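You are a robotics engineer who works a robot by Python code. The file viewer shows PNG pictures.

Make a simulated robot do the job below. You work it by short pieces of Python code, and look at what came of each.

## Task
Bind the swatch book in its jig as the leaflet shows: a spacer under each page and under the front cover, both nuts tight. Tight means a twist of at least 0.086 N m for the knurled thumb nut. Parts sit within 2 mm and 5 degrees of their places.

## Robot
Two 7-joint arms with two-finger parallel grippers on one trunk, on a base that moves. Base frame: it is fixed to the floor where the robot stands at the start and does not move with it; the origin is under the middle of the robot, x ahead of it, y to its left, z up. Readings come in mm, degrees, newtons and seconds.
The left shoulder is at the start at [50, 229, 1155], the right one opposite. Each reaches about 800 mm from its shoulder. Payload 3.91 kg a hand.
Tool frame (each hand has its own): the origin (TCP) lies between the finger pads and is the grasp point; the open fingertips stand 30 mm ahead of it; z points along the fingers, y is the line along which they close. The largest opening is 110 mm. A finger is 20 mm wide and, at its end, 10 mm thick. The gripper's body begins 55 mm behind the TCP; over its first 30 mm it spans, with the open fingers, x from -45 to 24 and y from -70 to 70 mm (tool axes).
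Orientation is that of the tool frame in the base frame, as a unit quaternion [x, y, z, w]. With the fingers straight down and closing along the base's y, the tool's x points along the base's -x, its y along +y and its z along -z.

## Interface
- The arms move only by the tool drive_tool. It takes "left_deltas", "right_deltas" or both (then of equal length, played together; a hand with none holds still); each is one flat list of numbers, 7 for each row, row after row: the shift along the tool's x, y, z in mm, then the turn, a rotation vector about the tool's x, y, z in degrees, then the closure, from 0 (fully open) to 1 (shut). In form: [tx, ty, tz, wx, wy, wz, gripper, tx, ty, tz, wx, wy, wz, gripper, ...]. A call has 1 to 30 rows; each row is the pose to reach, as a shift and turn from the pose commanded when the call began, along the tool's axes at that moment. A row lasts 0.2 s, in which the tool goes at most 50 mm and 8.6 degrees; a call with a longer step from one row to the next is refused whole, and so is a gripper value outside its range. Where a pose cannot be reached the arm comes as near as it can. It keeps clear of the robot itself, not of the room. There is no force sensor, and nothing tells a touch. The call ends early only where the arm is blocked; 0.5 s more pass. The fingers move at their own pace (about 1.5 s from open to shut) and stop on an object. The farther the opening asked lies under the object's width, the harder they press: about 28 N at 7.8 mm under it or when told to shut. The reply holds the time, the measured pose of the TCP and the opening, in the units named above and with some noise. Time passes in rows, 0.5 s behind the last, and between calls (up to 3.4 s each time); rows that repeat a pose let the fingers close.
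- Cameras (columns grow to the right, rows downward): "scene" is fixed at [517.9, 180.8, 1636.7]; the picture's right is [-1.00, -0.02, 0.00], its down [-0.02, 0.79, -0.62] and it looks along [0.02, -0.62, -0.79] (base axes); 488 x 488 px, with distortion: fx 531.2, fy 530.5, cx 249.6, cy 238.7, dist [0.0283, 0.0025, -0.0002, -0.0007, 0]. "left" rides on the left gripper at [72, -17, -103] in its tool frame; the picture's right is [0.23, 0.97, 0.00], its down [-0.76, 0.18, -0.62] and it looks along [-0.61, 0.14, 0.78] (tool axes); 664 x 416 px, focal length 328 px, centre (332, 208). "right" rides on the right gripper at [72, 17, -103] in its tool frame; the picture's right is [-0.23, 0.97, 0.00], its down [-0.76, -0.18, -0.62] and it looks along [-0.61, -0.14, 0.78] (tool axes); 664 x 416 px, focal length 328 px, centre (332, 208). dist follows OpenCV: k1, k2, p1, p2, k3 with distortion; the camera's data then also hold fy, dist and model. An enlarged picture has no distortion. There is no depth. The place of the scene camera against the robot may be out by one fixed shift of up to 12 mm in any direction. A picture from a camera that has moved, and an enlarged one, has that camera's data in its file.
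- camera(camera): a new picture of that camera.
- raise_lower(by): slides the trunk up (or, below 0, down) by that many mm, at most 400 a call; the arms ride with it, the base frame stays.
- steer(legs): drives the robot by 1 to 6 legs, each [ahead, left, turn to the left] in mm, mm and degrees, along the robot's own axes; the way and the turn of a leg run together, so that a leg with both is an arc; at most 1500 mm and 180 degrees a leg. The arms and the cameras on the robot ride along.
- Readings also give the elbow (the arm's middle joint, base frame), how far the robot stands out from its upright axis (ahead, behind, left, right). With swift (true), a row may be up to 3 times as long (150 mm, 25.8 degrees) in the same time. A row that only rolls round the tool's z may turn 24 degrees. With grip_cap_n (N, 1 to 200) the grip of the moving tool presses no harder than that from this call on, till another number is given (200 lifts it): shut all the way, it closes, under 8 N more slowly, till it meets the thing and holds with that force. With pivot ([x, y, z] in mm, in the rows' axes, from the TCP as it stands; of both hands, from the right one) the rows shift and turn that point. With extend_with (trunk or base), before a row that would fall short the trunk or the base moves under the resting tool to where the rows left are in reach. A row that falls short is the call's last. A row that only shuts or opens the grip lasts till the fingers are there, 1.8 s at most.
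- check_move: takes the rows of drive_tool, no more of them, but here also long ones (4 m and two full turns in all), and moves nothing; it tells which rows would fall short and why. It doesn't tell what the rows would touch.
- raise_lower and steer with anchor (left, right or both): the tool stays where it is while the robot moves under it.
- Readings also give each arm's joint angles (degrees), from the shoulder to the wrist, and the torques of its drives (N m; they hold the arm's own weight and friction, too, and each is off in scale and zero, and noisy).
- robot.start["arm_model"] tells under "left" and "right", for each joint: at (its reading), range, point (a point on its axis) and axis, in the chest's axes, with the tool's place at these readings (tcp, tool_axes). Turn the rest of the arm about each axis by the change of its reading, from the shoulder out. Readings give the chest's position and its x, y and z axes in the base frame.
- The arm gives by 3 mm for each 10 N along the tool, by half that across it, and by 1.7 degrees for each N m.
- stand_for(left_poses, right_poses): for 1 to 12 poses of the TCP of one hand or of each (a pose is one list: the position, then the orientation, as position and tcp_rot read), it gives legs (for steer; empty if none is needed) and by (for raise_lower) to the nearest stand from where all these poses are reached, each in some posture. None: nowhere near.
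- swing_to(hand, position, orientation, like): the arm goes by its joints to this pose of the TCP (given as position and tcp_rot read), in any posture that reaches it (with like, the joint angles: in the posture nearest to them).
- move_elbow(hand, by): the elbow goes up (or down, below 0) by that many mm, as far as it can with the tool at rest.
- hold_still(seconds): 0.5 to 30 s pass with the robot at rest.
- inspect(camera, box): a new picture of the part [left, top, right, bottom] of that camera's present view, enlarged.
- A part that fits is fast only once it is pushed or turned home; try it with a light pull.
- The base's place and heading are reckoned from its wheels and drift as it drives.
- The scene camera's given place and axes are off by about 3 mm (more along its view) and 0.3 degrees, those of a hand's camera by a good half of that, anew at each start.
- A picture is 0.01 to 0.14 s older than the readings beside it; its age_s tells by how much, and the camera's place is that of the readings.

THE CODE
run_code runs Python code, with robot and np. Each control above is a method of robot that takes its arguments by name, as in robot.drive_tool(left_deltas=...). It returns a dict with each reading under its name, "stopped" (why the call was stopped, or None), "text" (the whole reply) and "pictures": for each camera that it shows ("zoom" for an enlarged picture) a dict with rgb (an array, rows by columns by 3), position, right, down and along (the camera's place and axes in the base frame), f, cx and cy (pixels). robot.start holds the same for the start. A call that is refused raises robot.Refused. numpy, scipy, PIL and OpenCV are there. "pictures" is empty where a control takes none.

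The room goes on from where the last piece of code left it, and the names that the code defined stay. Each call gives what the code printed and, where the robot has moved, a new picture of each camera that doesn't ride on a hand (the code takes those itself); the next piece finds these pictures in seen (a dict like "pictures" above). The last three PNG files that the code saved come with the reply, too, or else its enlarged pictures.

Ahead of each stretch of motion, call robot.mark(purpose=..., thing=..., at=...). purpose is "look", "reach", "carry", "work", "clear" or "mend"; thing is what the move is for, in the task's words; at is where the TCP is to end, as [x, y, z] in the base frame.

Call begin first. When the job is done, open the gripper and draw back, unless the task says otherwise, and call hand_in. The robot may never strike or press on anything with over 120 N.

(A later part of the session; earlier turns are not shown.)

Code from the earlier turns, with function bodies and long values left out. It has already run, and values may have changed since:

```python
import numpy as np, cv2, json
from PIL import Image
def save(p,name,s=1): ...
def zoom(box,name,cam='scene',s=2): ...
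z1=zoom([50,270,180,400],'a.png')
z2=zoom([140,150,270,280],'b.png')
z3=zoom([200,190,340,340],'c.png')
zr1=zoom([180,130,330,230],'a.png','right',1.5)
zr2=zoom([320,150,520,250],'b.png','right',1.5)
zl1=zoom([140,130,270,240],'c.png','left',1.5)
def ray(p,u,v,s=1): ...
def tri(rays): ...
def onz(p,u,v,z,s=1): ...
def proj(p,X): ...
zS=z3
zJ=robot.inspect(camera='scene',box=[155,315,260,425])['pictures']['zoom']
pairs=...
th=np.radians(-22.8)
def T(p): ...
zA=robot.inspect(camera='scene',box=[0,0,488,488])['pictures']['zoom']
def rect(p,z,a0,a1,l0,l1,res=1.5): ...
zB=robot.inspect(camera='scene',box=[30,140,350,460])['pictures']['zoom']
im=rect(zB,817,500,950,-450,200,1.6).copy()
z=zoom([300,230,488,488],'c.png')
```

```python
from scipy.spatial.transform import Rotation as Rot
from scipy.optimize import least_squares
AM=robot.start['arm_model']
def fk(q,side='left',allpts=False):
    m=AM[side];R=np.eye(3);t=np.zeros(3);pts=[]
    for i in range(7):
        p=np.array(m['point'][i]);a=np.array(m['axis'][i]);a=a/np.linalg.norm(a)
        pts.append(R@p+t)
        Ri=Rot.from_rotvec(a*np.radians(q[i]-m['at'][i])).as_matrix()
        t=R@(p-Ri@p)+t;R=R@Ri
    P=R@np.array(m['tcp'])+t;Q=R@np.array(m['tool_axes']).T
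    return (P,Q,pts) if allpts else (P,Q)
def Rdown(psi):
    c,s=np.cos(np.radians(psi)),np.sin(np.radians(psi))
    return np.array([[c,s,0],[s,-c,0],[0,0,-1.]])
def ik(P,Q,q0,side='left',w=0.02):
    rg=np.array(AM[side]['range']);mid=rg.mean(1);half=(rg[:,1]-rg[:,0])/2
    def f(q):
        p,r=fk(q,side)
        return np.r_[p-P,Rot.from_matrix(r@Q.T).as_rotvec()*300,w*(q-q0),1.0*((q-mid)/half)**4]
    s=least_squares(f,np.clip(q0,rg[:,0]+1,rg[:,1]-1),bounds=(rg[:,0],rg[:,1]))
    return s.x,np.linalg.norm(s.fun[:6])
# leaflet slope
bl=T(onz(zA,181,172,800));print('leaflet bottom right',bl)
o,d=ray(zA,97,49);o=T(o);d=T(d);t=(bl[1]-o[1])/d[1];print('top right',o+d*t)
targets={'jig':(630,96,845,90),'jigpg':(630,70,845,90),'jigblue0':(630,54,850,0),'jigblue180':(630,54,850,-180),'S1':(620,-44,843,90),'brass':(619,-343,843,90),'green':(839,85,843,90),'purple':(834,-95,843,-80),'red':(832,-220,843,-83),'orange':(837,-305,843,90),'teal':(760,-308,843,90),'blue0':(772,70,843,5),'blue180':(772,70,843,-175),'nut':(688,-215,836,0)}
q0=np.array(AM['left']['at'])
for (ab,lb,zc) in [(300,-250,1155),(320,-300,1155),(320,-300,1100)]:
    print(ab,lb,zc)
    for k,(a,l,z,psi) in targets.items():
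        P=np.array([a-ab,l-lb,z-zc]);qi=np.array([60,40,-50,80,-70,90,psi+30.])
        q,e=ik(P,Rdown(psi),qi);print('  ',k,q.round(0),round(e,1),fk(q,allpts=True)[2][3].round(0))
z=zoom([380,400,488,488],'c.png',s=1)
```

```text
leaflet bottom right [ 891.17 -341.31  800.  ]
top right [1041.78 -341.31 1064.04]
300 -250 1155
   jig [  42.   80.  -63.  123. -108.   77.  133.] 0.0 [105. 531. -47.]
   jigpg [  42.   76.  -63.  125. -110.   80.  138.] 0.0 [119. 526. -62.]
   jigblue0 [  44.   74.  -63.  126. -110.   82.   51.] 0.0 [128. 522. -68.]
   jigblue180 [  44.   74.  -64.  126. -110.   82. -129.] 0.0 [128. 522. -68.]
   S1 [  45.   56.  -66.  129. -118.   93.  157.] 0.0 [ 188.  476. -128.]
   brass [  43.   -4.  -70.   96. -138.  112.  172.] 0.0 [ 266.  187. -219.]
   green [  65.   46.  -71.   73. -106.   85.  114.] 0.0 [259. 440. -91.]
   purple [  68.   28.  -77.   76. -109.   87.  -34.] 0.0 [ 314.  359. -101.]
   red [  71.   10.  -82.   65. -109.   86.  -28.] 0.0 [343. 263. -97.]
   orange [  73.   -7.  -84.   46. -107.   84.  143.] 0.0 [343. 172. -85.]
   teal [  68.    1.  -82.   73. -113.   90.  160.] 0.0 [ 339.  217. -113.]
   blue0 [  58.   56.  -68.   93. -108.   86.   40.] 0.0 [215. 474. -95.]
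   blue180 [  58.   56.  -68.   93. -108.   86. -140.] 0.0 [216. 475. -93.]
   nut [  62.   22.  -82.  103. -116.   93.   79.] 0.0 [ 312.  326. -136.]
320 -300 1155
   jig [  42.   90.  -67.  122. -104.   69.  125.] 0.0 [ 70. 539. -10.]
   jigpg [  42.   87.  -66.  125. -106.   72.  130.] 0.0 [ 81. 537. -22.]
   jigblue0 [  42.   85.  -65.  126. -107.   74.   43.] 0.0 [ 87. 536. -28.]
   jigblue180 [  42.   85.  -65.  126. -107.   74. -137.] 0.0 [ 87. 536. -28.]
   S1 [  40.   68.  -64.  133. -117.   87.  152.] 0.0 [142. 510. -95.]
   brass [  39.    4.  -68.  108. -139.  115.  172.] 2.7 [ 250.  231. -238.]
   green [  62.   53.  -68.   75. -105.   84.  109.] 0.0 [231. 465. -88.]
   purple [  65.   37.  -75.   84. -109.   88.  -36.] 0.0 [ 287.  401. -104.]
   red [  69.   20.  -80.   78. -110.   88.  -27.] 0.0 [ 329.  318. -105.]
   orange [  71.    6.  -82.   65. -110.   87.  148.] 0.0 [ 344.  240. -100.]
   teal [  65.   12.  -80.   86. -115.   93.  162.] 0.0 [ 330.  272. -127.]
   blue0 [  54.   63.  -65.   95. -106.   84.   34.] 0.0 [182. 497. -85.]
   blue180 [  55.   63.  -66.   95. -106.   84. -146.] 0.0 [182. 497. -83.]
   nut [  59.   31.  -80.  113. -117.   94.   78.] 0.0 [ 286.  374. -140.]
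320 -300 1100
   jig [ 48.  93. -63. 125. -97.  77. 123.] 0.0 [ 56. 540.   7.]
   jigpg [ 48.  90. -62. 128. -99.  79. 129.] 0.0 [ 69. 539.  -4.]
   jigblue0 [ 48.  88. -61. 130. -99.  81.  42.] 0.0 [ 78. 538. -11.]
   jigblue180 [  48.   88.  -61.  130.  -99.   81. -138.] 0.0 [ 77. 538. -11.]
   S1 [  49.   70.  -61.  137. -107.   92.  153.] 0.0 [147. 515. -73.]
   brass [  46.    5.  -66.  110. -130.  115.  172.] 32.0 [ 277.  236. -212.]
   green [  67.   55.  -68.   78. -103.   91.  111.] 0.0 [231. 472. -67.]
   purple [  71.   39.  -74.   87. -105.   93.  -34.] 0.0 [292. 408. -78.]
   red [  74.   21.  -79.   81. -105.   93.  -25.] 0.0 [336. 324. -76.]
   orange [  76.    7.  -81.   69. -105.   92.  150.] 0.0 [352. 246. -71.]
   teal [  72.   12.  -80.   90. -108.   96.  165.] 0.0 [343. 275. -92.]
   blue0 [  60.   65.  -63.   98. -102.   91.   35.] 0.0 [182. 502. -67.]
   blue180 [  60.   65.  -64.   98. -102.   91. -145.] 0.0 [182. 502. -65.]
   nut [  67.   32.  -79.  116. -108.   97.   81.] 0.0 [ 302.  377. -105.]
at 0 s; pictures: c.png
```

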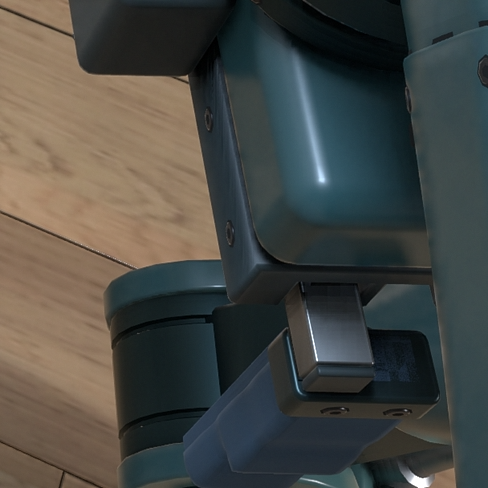

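```python
th=np.radians(-23.0)
def B(a,l,z):
    c,s=np.cos(th),np.sin(th);return np.array([c*a-s*l,s*a+c*l,z])
def zoomat(cam,X,half,p=None):
    p=p or robot.camera(camera=cam)['pictures'][cam]
    u,v=proj(p,X)[0];H,W=p['rgb'].shape[:2]
    hw=half*W/H if cam!='scene' else half
    u=np.clip(u,hw,W-hw);v=np.clip(v,half,H-half)
    return robot.inspect(camera=cam,box=[float(u-hw),float(v-half),float(u+hw),float(v+half)])['pictures']['zoom']
pS=robot.camera(camera='scene')['pictures']['scene']
SZ={}
for k,(a,l) in dict(green=(839,68),blue=(772,68),purple=(830,-72),yellow=(757,-62),red=(828,-200),cover=(753,-197),orange=(837,-322),teal=(760,-325),jig=(630,55),s12=(620,-70),nuts=(688,-180),gb=(805,68)).items():
    SZ[k]=zoomat('scene',B(a,l,817),50,pS)
def grid(im,a1,l1,res,step=10):
    im=im.copy()
    for y in range(0,im.shape[0],int(step*res)):
        cv2.line(im,(0,y),(8,y),(255,0,0),1);cv2.putText(im,'%d'%(a1-y/res),(9,y+4),0,0.35,(255,0,0))
    for x in range(0,im.shape[1],int(step*res)):
        cv2.line(im,(x,0),(x,8),(255,0,0),1);cv2.putText(im,'%d'%(l1-x/res),(x-8,18),0,0.35,(255,0,0))
    return im
Image.fromarray(grid(rect(SZ['gb'],817,730,880,0,140,6),880,140,6)).save('a.png')
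Image.fromarray(grid(rect(SZ['jig'],817,570,690,-30,140,6),690,140,6)).save('b.png')
save(zoomat('scene',B(620,-44,817),25,pS),'c.png',2)
```

```text
at 0 s; pictures: a.png, b.png, c.png
```

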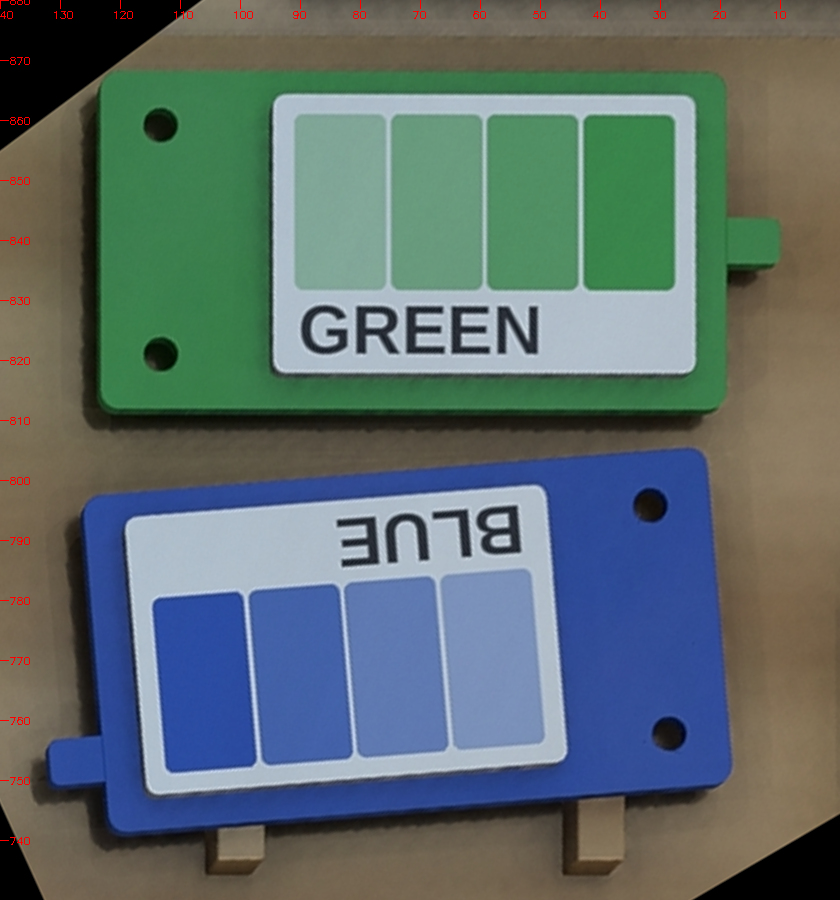

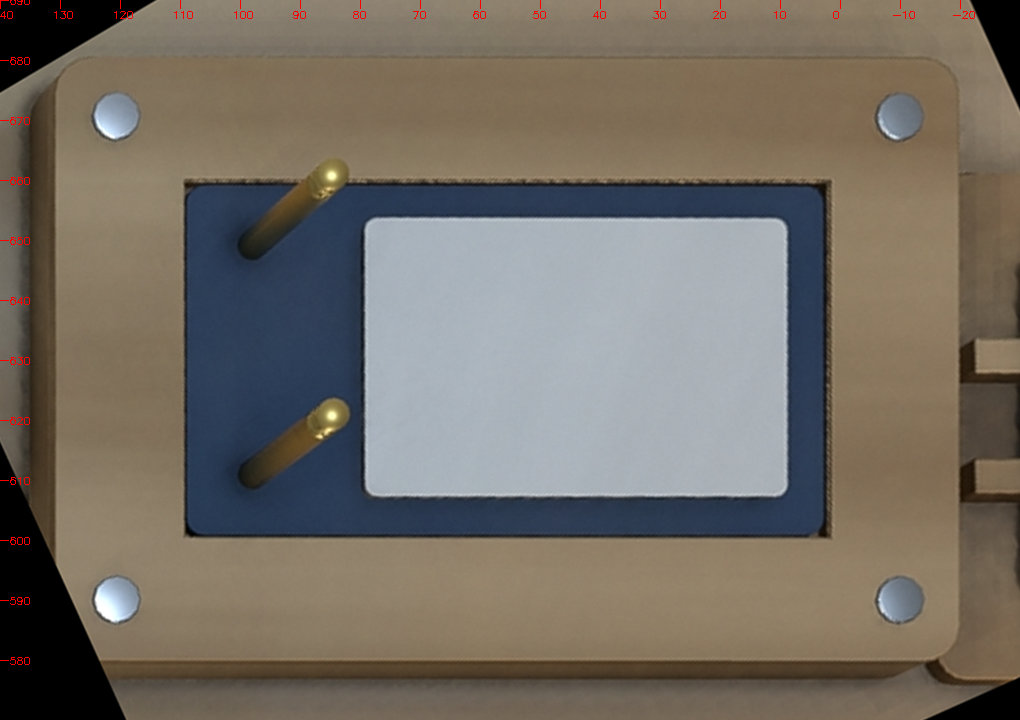

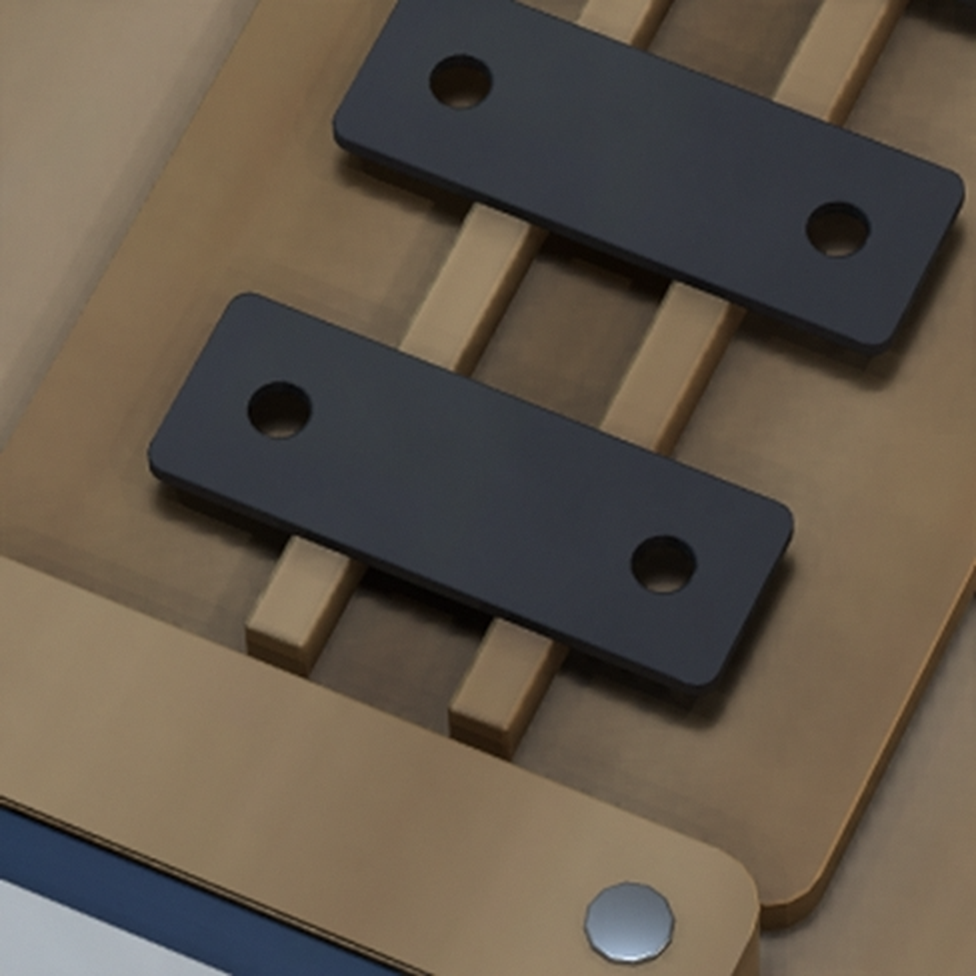

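```python
from scipy.ndimage import map_coordinates, gaussian_filter, gaussian_filter1d
def sample(p,X):
    sh=X.shape[:-1];uv=proj(p,X.reshape(-1,3))-0.5
    im=p.get('_f')
    if im is None: im=p['_f']=gaussian_filter(p['rgb'].astype(np.float32),(0.7,0.7,0))
    return np.stack([map_coordinates(im[...,c],[uv[:,1],uv[:,0]],order=1,mode='nearest') for c in range(3)],-1).reshape(*sh,3)
def patch(p,C,half=8,res=15,ex=None,ey=None):
    ex=B(0,-1,0) if ex is None else ex; ey=B(-1,0,0) if ey is None else ey
    g=(np.arange(int(2*half*res))+0.5)/res-half
    X=C+g[None,:,None]*ex+g[:,None,None]*ey
    return sample(p,X)
def circ(p,C,r0=2.85,search=4,ex=None,ey=None,dbg=None,band=0.6):
    """circle of radius ~r0 in the plane through C; returns centre, radius, rms, inlier share"""
    ex=B(0,-1,0) if ex is None else ex; ey=B(-1,0,0) if ey is None else ey
    ang=np.linspace(0,2*np.pi,72,endpoint=False);U=np.cos(ang)[:,None]*ex+np.sin(ang)[:,None]*ey
    C=np.array(C,float)
    if search>0:
        res=8;half=search+r0+1.5;P=patch(p,C,half,res,ex,ey);P=gaussian_filter(np.log(P+12),(1,1,0))
        gy,gx=np.gradient(P,axis=(0,1));n=P.shape[0];k=int(search*res);c0=n//2
        S=np.zeros((2*k+1,2*k+1))
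        for a in ang:
            dx,dy=int(round(r0*res*np.cos(a))),int(round(r0*res*np.sin(a)))
            G=np.linalg.norm(gx*np.cos(a)+gy*np.sin(a),axis=-1)
            S+=np.sqrt(G[c0+dy-k:c0+dy+k+1,c0+dx-k:c0+dx+k+1])
        iy,ix=np.unravel_index(S.argmax(),S.shape)
        C=C+((c0+ix-k+0.5)/res-half)*ex+((c0+iy-k+0.5)/res-half)*ey
    r=r0
    for it,bd in enumerate((band,0.4,0.3)):
        rr=np.linspace(r-bd-0.3,r+bd+0.3,61)
        V=sample(p,C+rr[None,:,None]*U[:,None,:])
        G=np.linalg.norm(gaussian_filter1d(V,3,axis=1,order=1,mode='nearest'),axis=-1)
        G[:,np.abs(rr-r)>bd]=0
        i=np.clip(G.argmax(1),1,59);w=G.max(1);ri=rr[i]
        A=np.c_[np.cos(ang),np.sin(ang),np.ones(72)];ww=np.sqrt(np.minimum(w/np.median(w),1.5))
        W=ww.copy()
        for _ in range(8):
            s=np.linalg.lstsq(A*W[:,None],ri*W,rcond=None)[0];e=ri-A@s;W=ww/(1+(e/0.08)**2)**0.5
        pts=C+ri[:,None]*U
        C=C+s[0]*ex+s[1]*ey;r=s[2]
    if dbg is not None:
        P=np.clip(patch(p,C,6,18,ex,ey),0,255);P=(255*(P/255)**0.6).astype(np.uint8).copy()
        for a in ang[::3]: cv2.circle(P,(int(108+18*r*np.cos(a)),int(108+18*r*np.sin(a))),1,(255,0,0),-1)
        dbg.append(P)
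    return C,r,float(np.median(np.abs(e))),float((np.abs(e)<0.12).mean())
def mosaic(L,name,n=4):
    L=list(L)
    while len(L)%n: L.append(np.zeros_like(L[0]))
    Image.fromarray(np.vstack([np.hstack(L[i:i+n]) for i in range(0,len(L),n)])).save(name)
guess=dict(green=[(859,113),(821,113)],blue=[(796,32),(758,29)],purple=[(855,-110),(818,-117)],yellow=[(776,-17),(738,-17)],red=[(854,-239),(816,-245)],cover=[(773,-153),(735,-153)],orange=[(857,-277),(819,-277)],teal=[(779,-282),(741,-282)])
H0={};dbg=[]
for k,g in guess.items():
    out=[circ(SZ[k],B(a,l,817),dbg=dbg) for a,l in g];H0[k]=np.array([T(o[0]) for o in out])
    print(k,H0[k][:,:2].ravel(),np.linalg.norm(H0[k][0]-H0[k][1]).round(2),[np.round(o[1:],2) for o in out])
mosaic(dbg,'a.png')
for i in range(9):
    l=-43-38*i
    z=zoomat('scene',B(620,l,817),41,pS);SZ['s%d'%(i+1)]=z
    out=[circ(z,B(a,l+1,817),dbg=None) for a in(640,602)];k='s%d'%(i+1);H0[k]=np.array([T(o[0]) for o in out])
    print(k,H0[k][:,:2].ravel(),np.linalg.norm(H0[k][0]-H0[k][1]).round(2),[np.round(o[1:],2) for o in out])
Image.fromarray(grid(rect(SZ['purple'],817,760,880,-140,0,6),880,0,6)).save('b.png')
Image.fromarray(grid(rect(SZ['red'],817,760,880,-270,-130,6),880,-130,6)).save('c.png')
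```

```text
green [859.23 113.28 821.03 113.24] 38.2 [array([2.83, 0.04, 0.94]), array([2.82, 0.04, 0.89])]
blue [795.85  31.68 757.78  28.53] 38.2 [array([2.83, 0.04, 0.94]), array([2.81, 0.04, 0.85])]
purple [ 856.03 -110.16  818.45 -116.52] 38.11 [array([2.78, 0.05, 0.88]), array([2.77, 0.02, 0.94])]
yellow [776.58 -17.15 738.42 -17.17] 38.16 [array([2.78, 0.04, 0.9 ]), array([2.81, 0.04, 0.89])]
red [ 855.45 -238.78  817.75 -244.71] 38.17 [array([2.79, 0.04, 0.9 ]), array([2.77, 0.05, 0.86])]
cover [ 773.66 -153.7   735.5  -153.72] 38.16 [array([2.83, 0.04, 0.89]), array([2.85, 0.04, 0.92])]
orange [ 858.42 -277.21  820.27 -277.21] 38.15 [array([2.78, 0.04, 0.81]), array([2.77, 0.04, 0.89])]
teal [ 780.96 -280.71  742.82 -280.61] 38.14 [array([2.78, 0.06, 0.79]), array([2.75, 0.06, 0.83])]
s1 [640.37 -43.39 602.22 -43.4 ] 38.15 [array([2.89, 0.04, 0.88]), array([2.89, 0.03, 0.79])]
s2 [640.33 -81.39 602.18 -81.41] 38.15 [array([2.9 , 0.04, 0.86]), array([2.91, 0.04, 0.85])]
s3 [ 640.34 -119.47  602.21 -119.49] 38.12 [array([2.86, 0.04, 0.92]), array([2.92, 0.04, 0.88])]
s4 [ 640.23 -157.54  602.09 -157.52] 38.14 [array([2.87, 0.02, 0.96]), array([2.89, 0.04, 0.94])]
s5 [ 640.26 -195.54  602.12 -195.57] 38.14 [array([2.87, 0.04, 0.97]), array([2.89, 0.04, 0.93])]
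s6 [ 640.22 -233.52  602.09 -233.53] 38.13 [array([2.84, 0.03, 0.99]), array([2.89, 0.04, 0.89])]
s7 [ 640.22 -271.51  602.06 -271.56] 38.16 [array([2.85, 0.04, 1.  ]), array([2.87, 0.04, 0.94])]
s8 [ 640.12 -309.44  602.03 -309.44] 38.09 [array([2.83, 0.04, 0.92]), array([2.89, 0.03, 0.97])]
s9 [ 639.07 -341.69  600.99 -341.65] 38.08 [array([2.68, 0.05, 0.88]), array([2.69, 0.05, 0.9 ])]
at 0 s; pictures: a.png, b.png, c.png
```

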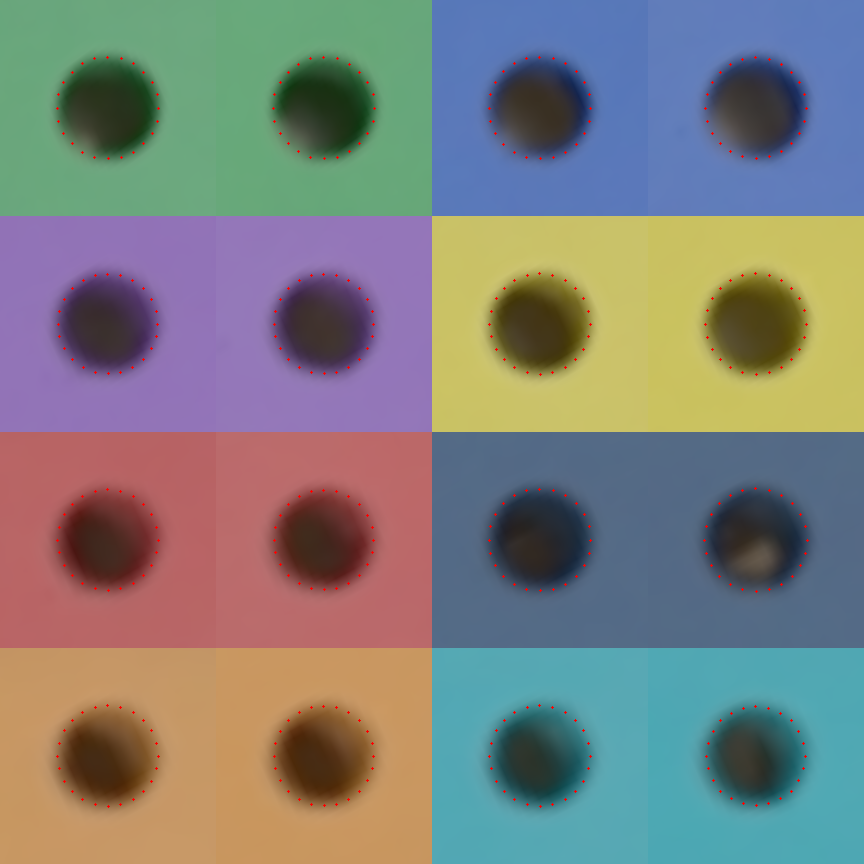

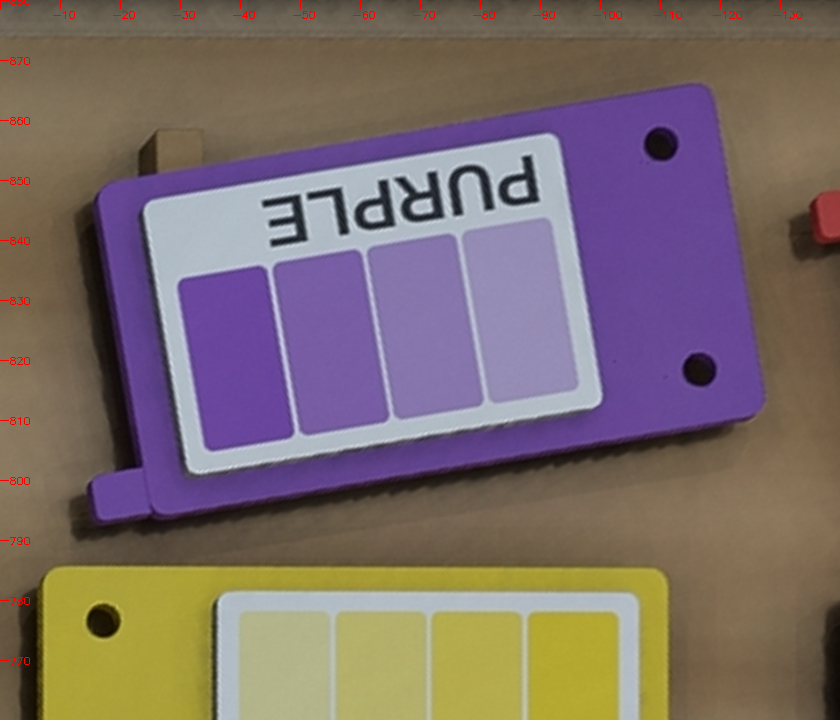

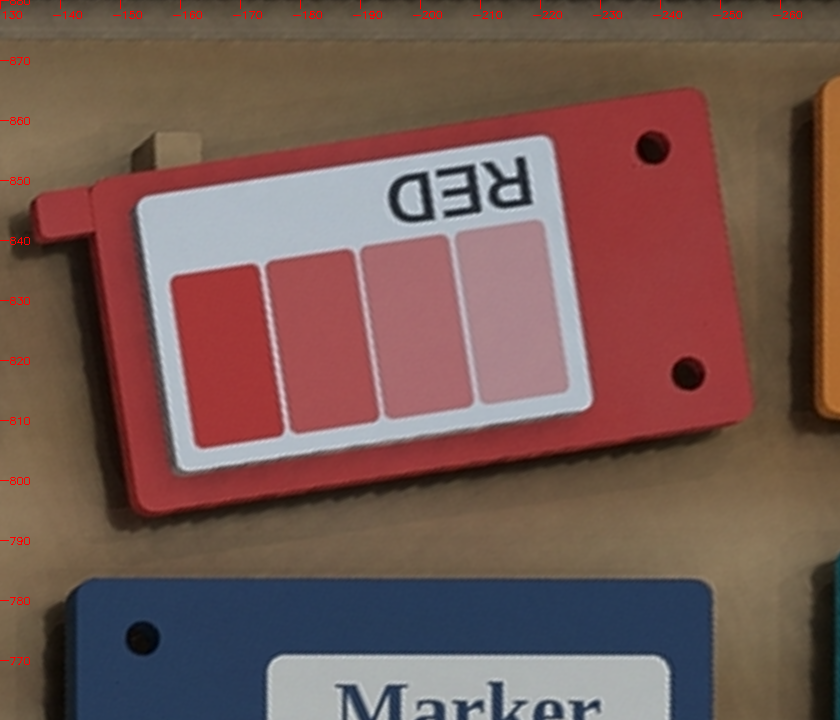

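```python
L=[robot.camera(camera='left') for i in range(8)]
print(L[0].keys())
for r in L: print(r.get('time_s'),r.get('left_position'),r.get('left_tcp_rot'),r.get('left_finger_gap'),r['pictures']['left']['position'],np.array(r['pictures']['left']['along'])*1000,r.get('left_joint torques'))
print(L[0]['text'])
zf1=zoom([150,85,260,154],'a.png','left',1.5);zf2=zoom([405,140,515,209],'b.png','left',1.5)
print(robot.stand_for(left_poses=[list(B(a,l,z))+list(Rot.from_matrix(Rdown(psi-23)).as_quat()) for a,l,z,psi in [(630,98,900,-90),(620,-342,845,-90),(839,-300,845,-90),(840,90,845,-90),(836,-220,845,100)]]))
```

```text
dict_keys(['stopped', 'text', 'taken', 'pictures'])
None None None None [ 278.5  -24.5 1234.1] [ 607.   142.4 -781.8] None
None None None None [ 278.5  -24.5 1234.1] [ 607.   142.4 -781.8] None
None None None None [ 278.5  -24.5 1234.1] [ 607.   142.4 -781.8] None
None None None None [ 278.5  -24.5 1234.1] [ 607.   142.4 -781.8] None
None None None None [ 278.5  -24.5 1234.1] [ 607.   142.4 -781.8] None
None None None None [ 278.5  -24.5 1234.1] [ 607.   142.4 -781.8] None
None None None None [ 278.5  -24.5 1234.1] [ 607.   142.4 -781.8] None
None None None None [ 278.5  -24.5 1234.1] [ 607.   142.4 -781.8] None
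taken
{'stopped': None, 'text': 'legs: [[225.0, -450.0, 0.0], [0.0, 0.0, -15.0]]\nby: -100.0', 'legs': [[225.0, -450.0, 0.0], [0.0, 0.0, -15.0]], 'by': -100.0, 'pictures': {}}
at 0 s; pictures: scene, a.png, b.png
```

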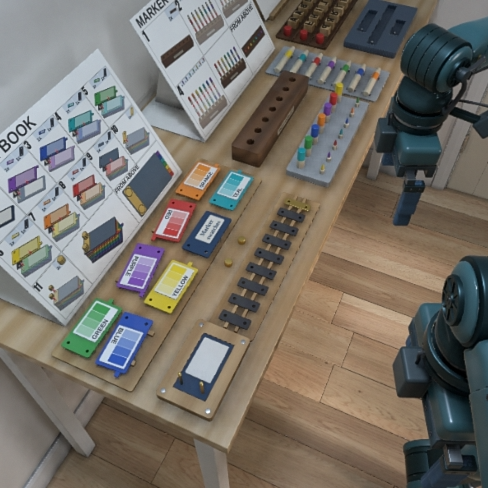

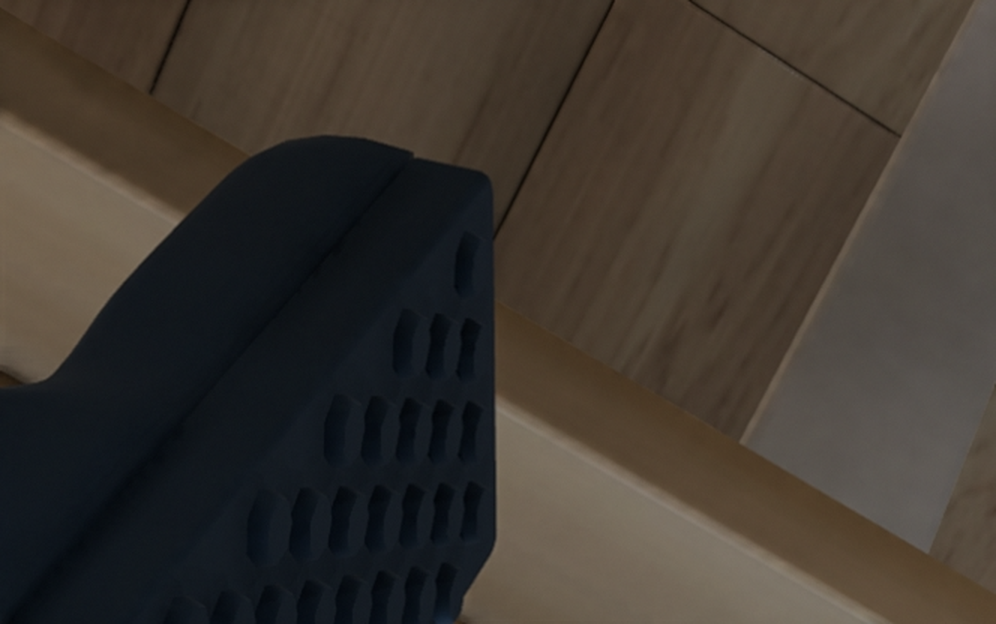

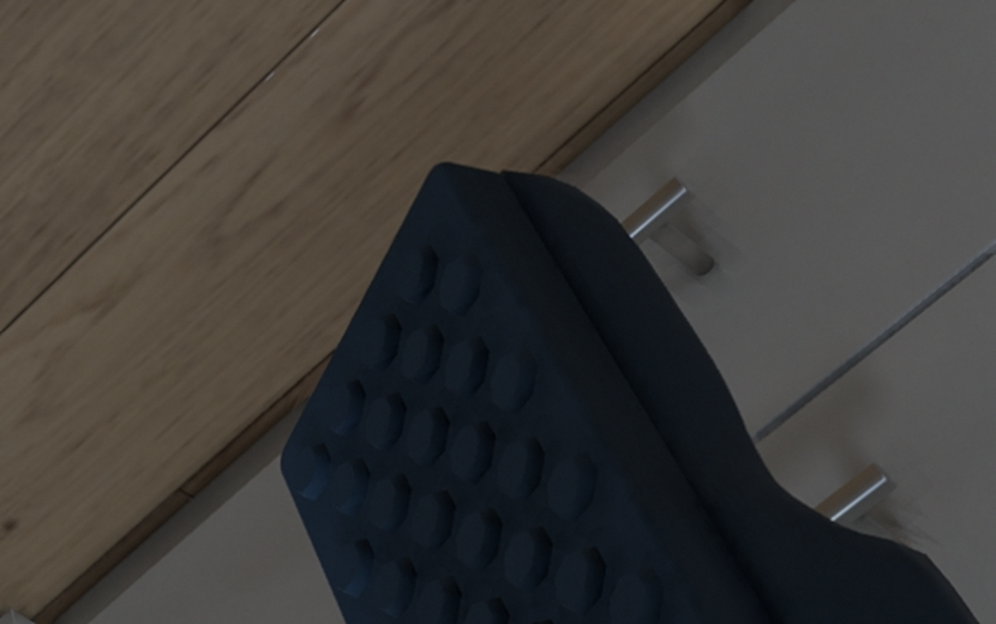

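```python
def nrm(v): v=np.array(v,float);return v/np.linalg.norm(v)
R0=Rot.from_quat(robot.start['left_tcp_rot']).as_matrix();P0=np.array(robot.start['left_position'])
np.set_printoptions(precision=4,suppress=True,linewidth=160)
print([R0.T@zf1[k] for k in('right','down','along')],R0.T@(zf1['position']-P0))
al=nrm([-72,17,93]);print(al)
def astool(p,pos,Rc):
    q=dict(p);q['position']=np.array(pos,float);q['right'],q['down'],q['along']=Rc[:,0],Rc[:,1],Rc[:,2];return q
def camR(p):
    u,s,vt=np.linalg.svd(np.c_[p['right'],p['down'],p['along']]);return u@vt
Rc0=R0.T@camR(zf1);print(Rc0)
for z,pts,y in((zf1,[(492,174),(496,548)],-55),(zf2,[(438,160),(279,466)],55)):
    q=astool(z,[72,-17,-103],Rc0)
    for u,v in pts:
        o,d=ray(q,u,v,1.5);print(o+d*(y-o[1])/d[1], o+d*(30-o[2])/d[2])
np.set_printoptions(precision=2,suppress=True,linewidth=160)
```

```text
[array([0.2297, 0.9733, 0.0011]), array([-0.7607,  0.1803, -0.6235]), array([-0.607 ,  0.1424,  0.7818])] [  72.7  -16.  -104.7]
[-0.6059  0.1431  0.7826]
[[ 0.2297 -0.7607 -0.607 ]
 [ 0.9733  0.1803  0.1424]
 [ 0.0011 -0.6235  0.7818]]
[ 13.0457 -55.      23.6252] [ 10.0777 -56.9131  30.    ]
[ -5.6946 -55.      23.8369] [ -9.4698 -56.8464  30.    ]
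[10.585  55.     30.0586] [10.612  54.9683 30.    ]
[-8.9049 55.     29.6769] [-9.102  55.1753 30.    ]
at 0 s; pictures: none, as the robot has not moved
```

```python
D=B(315,-275,0)[:2];t=np.radians(-23)
d=Rot.from_euler('z',-t/2).as_matrix()[:2,:2]@D/(np.sin(t/2)/(t/2))
print(D,d)
robot.mark(purpose='reach',thing='spacer',at=list(B(315+351,-275-8,1129)))
r=robot.steer(legs=[[float(d[0]),float(d[1]),-23.0]])
print(r['text'])
last=r
```

```text
[ 182.51 -376.22] [ 255.56 -334.52]
time_s: 3.6
left_position: [505.2, -524.6, 1128.9]
left_tcp_rot: [0.2, 0.98, 0.0, 0.0]
left_finger_gap: 109.9
left_joint angles: [105.2, 13.3, -75.5, 101.2, -71.4, 104.2, -87.9]
left_joint torques: [10.5, 2.41, 6.05, 0.81, -0.12, -0.28, 0.03]
left_elbow: [611.6, -256.5, 1240.0]
right_position: [335.9, -834.5, 1088.4]
right_tcp_rot: [0.202, 0.979, 0.0, 0.0]
right_finger_gap: 110.0
right_joint angles: [-5.7, 102.5, 24.7, 123.7, -69.0, 98.3, -141.4]
right_joint torques: [4.94, 9.12, 6.5, -2.11, -0.19, -0.02, -0.06]
right_elbow: [46.7, -895.0, 1230.8]
trunk travel left (down, up): [-375.0, 128.0]
robot x, y, heading: [184.4, -376.5, -23.2]
stands out: [411.0, 295.0, 338.0, 598.0]
chest position: [186.2, -378.9, 1154.4]
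chest axes: [[0.9189, -0.3945, 0.0001], [0.3945, 0.9189, -0.0004], [0.0001, 0.0004, 1.0]]
at 4 s; pictures: scene
```

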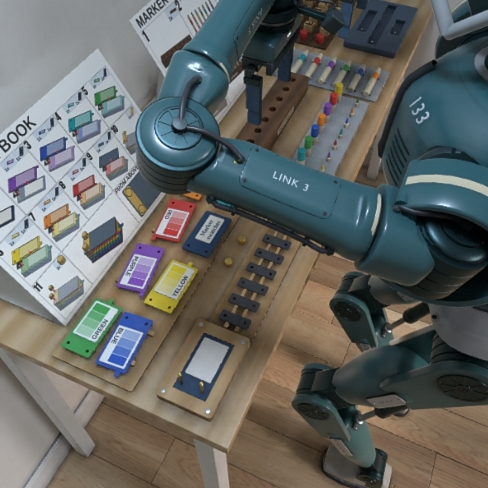

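```python
pL=robot.camera(camera='left')['pictures']['left'];save(pL,'a.png',1.5)
def pose(r,side='left'):
    return np.array(r[side+'_position'],float),Rot.from_quat(r[side+'_tcp_rot']).as_matrix()
P,R=pose(last);print(R.T@(pL['position']-P),Rot.from_matrix((R.T@camR(pL))@Rc0.T).as_rotvec(degrees=True))
print(T(P), last['left_tcp_rot'])
```

```text
[  71.23  -15.23 -104.9 ] [ 0.01 -0.08  0.27]
[ 670.02 -285.5  1128.9 ] [0.2, 0.98, 0.0, 0.0]
at 4 s; pictures: a.png
```

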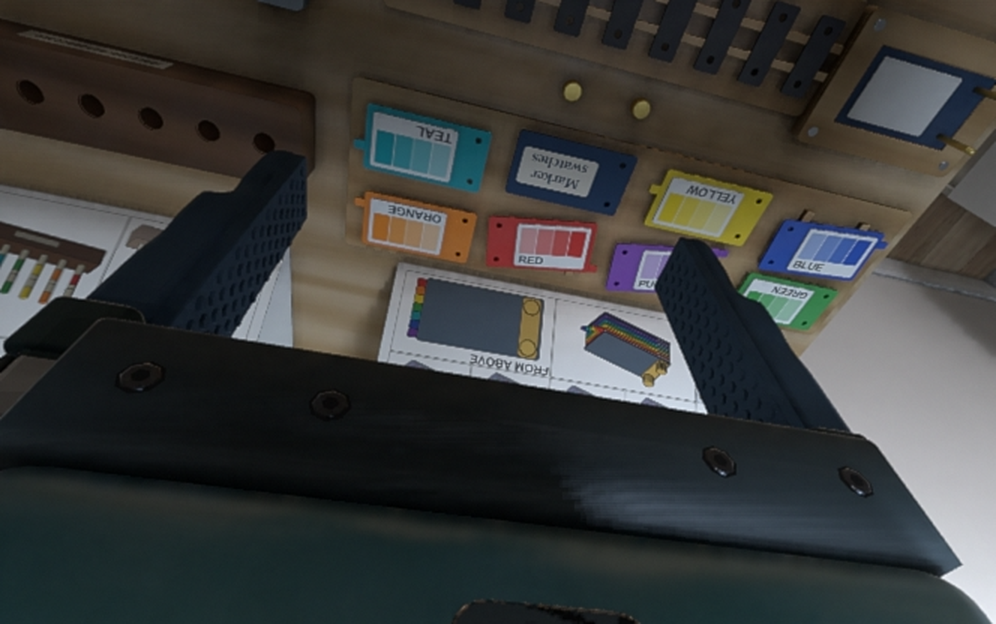

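```python
pts=[];dbg=[]
for k in ['teal','orange','cover','red','yellow','blue','s1','s2','s3','s4']:
    C=B(*H0[k].mean(0));z=zoomat('left',C,35,pL)
    for i in range(2):
        if k[0]=='s' and i==1 and k!='s1': continue
        c,r_,e,inl=circ(z,B(*H0[k][i]),search=7,dbg=dbg)
        print(k,i,(T(c)-H0[k][i]),round(r_,2),round(e,2),inl)
        pts.append((k,i,c,inl))
mosaic(dbg,'a.png',5)
```

```text
teal 0 [ 3.08 -4.13  0.  ] 2.83 0.02 1.0
teal 1 [ 3.29 -3.82  0.  ] 2.82 0.02 1.0
orange 0 [ 2.77 -4.65  0.  ] 2.81 0.03 1.0
orange 1 [ 2.97 -4.4   0.  ] 2.82 0.02 1.0
cover 0 [ 3.68 -3.36  0.  ] 2.84 0.02 1.0
cover 1 [ 3.8  -3.12  0.  ] 2.89 0.04 0.9583333333333334
red 0 [ 2.92 -4.68  0.  ] 2.81 0.04 0.9722222222222222
red 1 [ 3.12 -4.41  0.  ] 2.8 0.04 0.9305555555555556
yellow 0 [ 4.23 -5.06  0.  ] 2.78 0.03 1.0
yellow 1 [ 4.51 -4.83  0.  ] 2.8 0.04 0.9861111111111112
blue 0 [ 4.3  -5.56  0.  ] 2.8 0.04 0.9861111111111112
blue 1 [ 4.6 -5.3  0. ] 2.79 0.04 0.9722222222222222
s1 0 [ 5.15 -3.99  0.  ] 2.87 0.03 0.9861111111111112
s1 1 [ 5.41 -3.79  0.  ] 2.94 0.02 0.9861111111111112
s2 0 [ 4.93 -3.82  0.  ] 2.88 0.02 0.9027777777777778
s3 0 [ 4.68 -3.57  0.  ] 2.87 0.02 0.9166666666666666
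s4 0 [ 4.5  -3.33  0.  ] 2.87 0.02 0.9166666666666666
at 4 s; pictures: a.png
```

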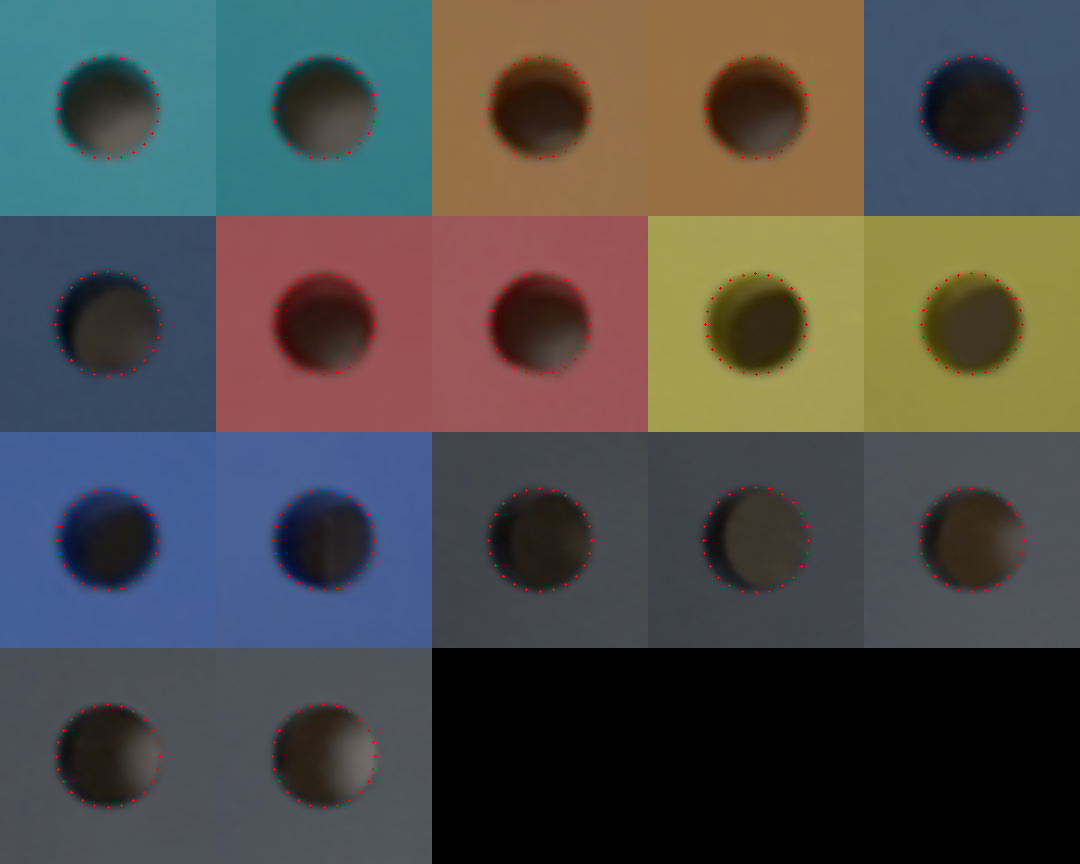

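```python
src=np.array([H0[k][i][:2] for k,i,c,_ in pts]);dst=np.array([T(c)[:2] for k,i,c,_ in pts])
def rigid2(src,dst):
    a=src-src.mean(0);b=dst-dst.mean(0);t=np.arctan2((a[:,0]*b[:,1]-a[:,1]*b[:,0]).sum(),(a*b).sum())
    M=np.array([[np.cos(t),-np.sin(t)],[np.sin(t),np.cos(t)]]);return M,dst.mean(0)-M@src.mean(0),np.degrees(t)
M2,t2,ang=rigid2(src,dst);print(ang,t2)
H1={k:np.c_[v[:,:2]@M2.T+t2,[817,817]] for k,v in H0.items()}
RT=Rot.from_euler('z',th).as_matrix()   # table -> base
cmd=dict(P=np.array([669.5,-285.0,1129.2]),psi=180-0.15-360,gap=110.)
cmd['psi']=-180.15
LOG=[]
def plan(way,vmax=42,wmax=8.3,blend=18,acc=0.45):
    """way: list of (a,l,z,psi,gap[,speed]); smooth path from the commanded pose -> rows of (a,l,z,psi,gap)"""
    W=[np.r_[cmd['P'],cmd['psi'],cmd['gap']]]+[np.array(w[:5],float) for w in way]
    sp=[w[5] if len(w)>5 else vmax for w in way]
    pts=[W[0]];vs=[sp[0]]
    def ln(a,b): return max(np.linalg.norm((b-a)[:3]),abs(b[3]-a[3])*2.0,1e-6)
    for i in range(1,len(W)):
        a,b=W[i-1],W[i]
        if i<len(W)-1:
            c=W[i+1];bl=way[i-1][6] if len(way[i-1])>6 else blend
            f1=min(0.5,bl/ln(a,b));f2=min(0.5,bl/ln(b,c));e=b+(a-b)*f1;g=b+(c-b)*f2
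        else: e=b
        s=pts[-1]
        for t in np.linspace(0,1,120)[1:]: pts.append(s+(e-s)*t);vs.append(sp[i-1])
        if i<len(W)-1:
            for t in np.linspace(0,1,41)[1:]: pts.append((1-t)**2*e+2*t*(1-t)*b+t*t*g);vs.append(sp[i-1]*(1-t)+sp[i]*t)
    pts=np.array(pts);vs=np.array(vs,float);d=np.diff(pts,axis=0)
    ds=np.maximum(np.maximum(np.linalg.norm(d[:,:3],axis=1),np.abs(d[:,3])*vmax/wmax),1e-9)
    v=vs.copy();v[0]=v[-1]=2.0;A=acc*vmax
    for i in range(len(ds)): v[i+1]=min(v[i+1],np.sqrt(v[i]**2+2*A*ds[i]))
    for i in range(len(ds)-1,-1,-1): v[i]=min(v[i],np.sqrt(v[i+1]**2+2*A*ds[i]))
    tt=np.r_[0,np.cumsum(ds/((v[1:]+v[:-1])/2))];n=max(1,int(np.ceil(tt[-1])))
    ts=np.linspace(0,tt[-1],n+1)[1:]
    return np.stack([np.interp(ts,tt,pts[:,j]) for j in range(5)],1)
def deltas(rows):
    R=Rdown(cmd['psi']);out=[]
    for w in rows:
        out+=list(R.T@(w[:3]-cmd['P']))+[0,0,-(w[3]-cmd['psi'])]+[float(np.clip(1-w[4]/110,0,1))]
    return [float(x) for x in out]
def rd(r):
    P,R=pose(r);P=T(P);R=RT.T@R;psi=np.degrees(np.arctan2(R[1,0],R[0,0]));psi=cmd['psi']+(psi-cmd['psi']+180)%360-180
    return P,psi,np.degrees(R[:2,2])
def play(rows,quiet=False,**kw):
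    global last
    rows=np.array(rows)
    assert len(rows)<=30,len(rows)
    r=robot.drive_tool(left_deltas=deltas(rows),**kw);last=r
    w=rows[-1];cmd.update(P=w[:3].copy(),psi=float(w[3]),gap=float(w[4]))
    P,psi,tl=rd(r);LOG.append((cmd['P'].copy(),cmd['psi'],P,psi,tl,r))
    if not quiet or r['stopped']: print('t',r['time_s'],'n',len(rows),'cmd',cmd['P'],round(cmd['psi'],2),'err',P-cmd['P'],round(psi-cmd['psi'],2),'tilt',tl,'gap',r['left_finger_gap'],'q',r['left_joint angles'],'chest',T(r['chest position']),r['stopped'])
    if r['stopped']: print(r['text']);raise RuntimeError('stopped')
    return r
def go(way,**kw):
    pk={k:kw.pop(k) for k in('vmax','wmax','blend','acc') if k in kw}
    return play(plan(way,**pk),**kw)
def chk(way,**pk):
    print(robot.check_move(left_deltas=deltas(plan(way,**pk)))['text'])
c=H1['s1'].mean(0);print(c)
way=[(c[0],c[1],930,-90,65,42,60),(c[0],c[1],875,-90,65)]
print(plan(way));chk(way)
```

```text
-0.32844777326433355 [4.79 0.03]
[625.83 -46.93 817.  ]
[[ 668.43 -279.15 1124.31 -177.94  108.89]
 [ 665.61 -263.78 1111.44 -172.11  105.99]
 [ 661.66 -242.28 1093.45 -163.97  101.92]
 [ 657.7  -220.67 1075.38 -155.79   97.84]
 [ 653.74 -199.07 1057.3  -147.61   93.76]
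 [ 649.78 -177.47 1039.22 -139.43   89.67]
 [ 645.81 -155.86 1021.15 -131.25   85.59]
 [ 641.85 -134.26 1003.07 -123.07   81.51]
 [ 637.89 -112.65  984.99 -114.89   77.42]
 [ 633.93  -91.05  966.91 -106.71   73.34]
 [ 629.96  -69.45  946.41  -98.53   69.26]
 [ 626.26  -49.23  915.39  -90.87   65.43]
 [ 625.83  -46.93  886.15  -90.     65.  ]
 [ 625.83  -46.93  875.    -90.     65.  ]]
every row is in reach
at 4 s; pictures: scene
```

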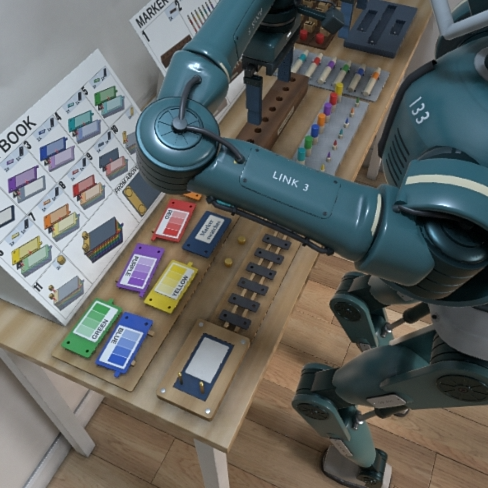

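```python
robot.mark(purpose='reach',thing='spacer',at=list(B(c[0],c[1],845)))
go(way)
def snap():
    p=robot.camera(camera='left')['pictures']['left']
    return p
pL=snap();save(pL,'a.png',1.5)
P,R=pose(last);print(R.T@(pL['position']-P),Rot.from_matrix((R.T@camR(pL))@Rc0.T).as_rotvec(degrees=True))
Rn=RT@Rdown(cmd['psi']);print(Rn.T@(pL['position']-B(*cmd['P'])),Rot.from_matrix((Rn.T@camR(pL))@Rc0.T).as_rotvec(degrees=True))
```

```text
t 6.9 n 14 cmd [625.83 -46.93 875.  ] -90.0 err [ 1.3   0.15 -0.9 ] 0.16 tilt [-0.19  0.13] gap 65.8 q [88.8, 64.3, -109.4, 134.6, -105.0, 76.0, -17.4] chest [ 319.11 -275.74 1152.4 ] None
[  72.3   -16.53 -104.62] [0.04 0.07 0.3 ]
[  72.34  -18.38 -103.5 ] [-0.15 -0.05  0.14]
at 7 s; pictures: scene, a.png
```

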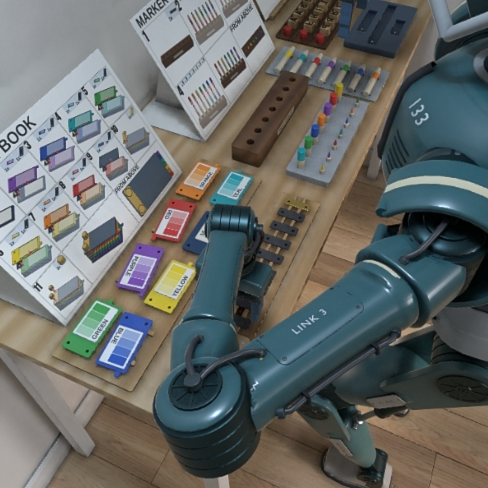

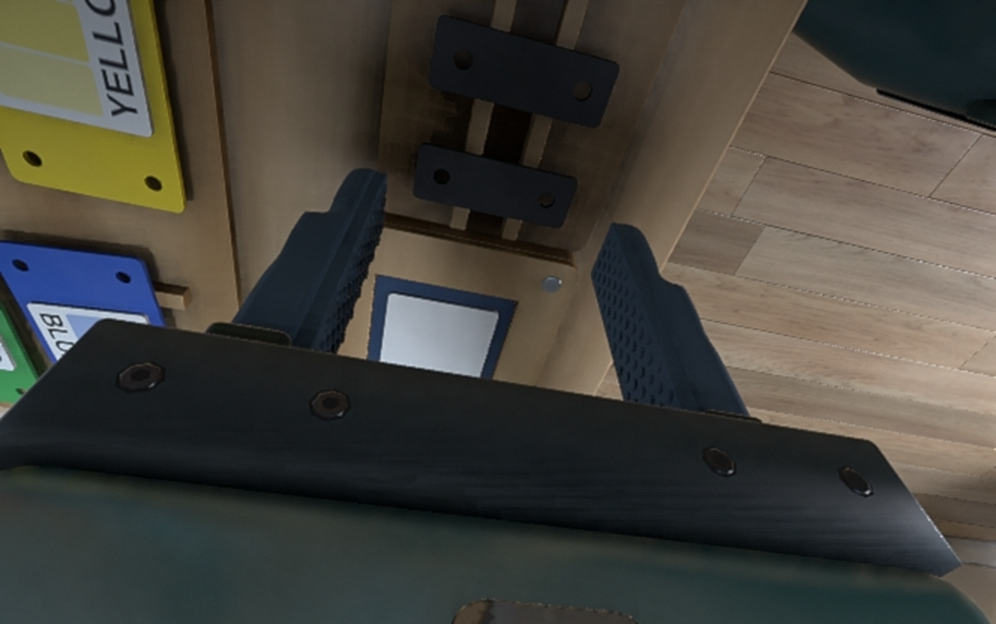

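```python
Rc=Rot.from_rotvec([0.02,0,0.19],degrees=True).as_matrix()@Rc0
CP=np.array([72,-16.1,-103.])
def tz(z): return astool(z,CP,Rc)
pT=tz(pL)
def zoomt(X,half=34.7): return tz(zoomat('left',X,half,tz(pL)))
g1=zoomt(np.array([0,-33,30.]));g2=zoomt(np.array([0,33,30.]))
def edge(p,A,Bq,n,w=2.5,N=25):
    """offset (along n) of the strongest edge near segment A-B"""
    A=np.array(A,float);Bq=np.array(Bq,float);n=np.array(n,float)
    t=np.linspace(0,1,N);rr=np.linspace(-w,w,int(w*100)+1)
    V=sample(p,A+t[:,None,None]*(Bq-A)+rr[None,:,None]*n)
    G=np.linalg.norm(gaussian_filter1d(V,4,axis=1,order=1,mode='nearest'),axis=-1)
    o=rr[G.argmax(1)];A_=np.c_[1-t,t];W=np.ones(N)
    for _ in range(10):
        s=np.linalg.lstsq(A_*W[:,None],o*W,rcond=None)[0];e=o-A_@s;W=1/(1+(e/0.05)**2)**0.5
    return s,float(np.median(np.abs(e)))
for nm,z,y in(('110-',tz(zf1),-56),('110+',tz(zf2),56),('65-',g1,-33.5),('65+',g2,33.5)):
    s,e=edge(z,[-7,y,30],[7,y,30],[0,1,0]);sg=np.sign(y)
    s2,e2=edge(z,[10,y+sg*1.2,30],[10,y+sg*3,30],[1,0,0])
    print(nm,s+y,round(e,3),s2+10,round(e2,3))
ex=np.array([0,1,0.]);ey=np.array([-1,0,0.])
a=[np.clip(patch(z,np.array([0,y,30.]),16,15,ex,ey)*1.8,0,255).astype(np.uint8) for z,y in((tz(zf1),-56),(tz(zf2),56),(g1,-33),(g2,33))]
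mosaic(a,'a.png',2)
```

```text
110- [-56.24 -56.22] 0.007 [10.22 10.22] 0.001
110+ [55.48 55.49] 0.012 [10.4  10.39] 0.003
65- [-33.98 -33.66] 0.134 [10.23 10.2 ] 0.004
65+ [33.34 33.34] 0.001 [10.35 10.36] 0.007
at 7 s; pictures: a.png
```

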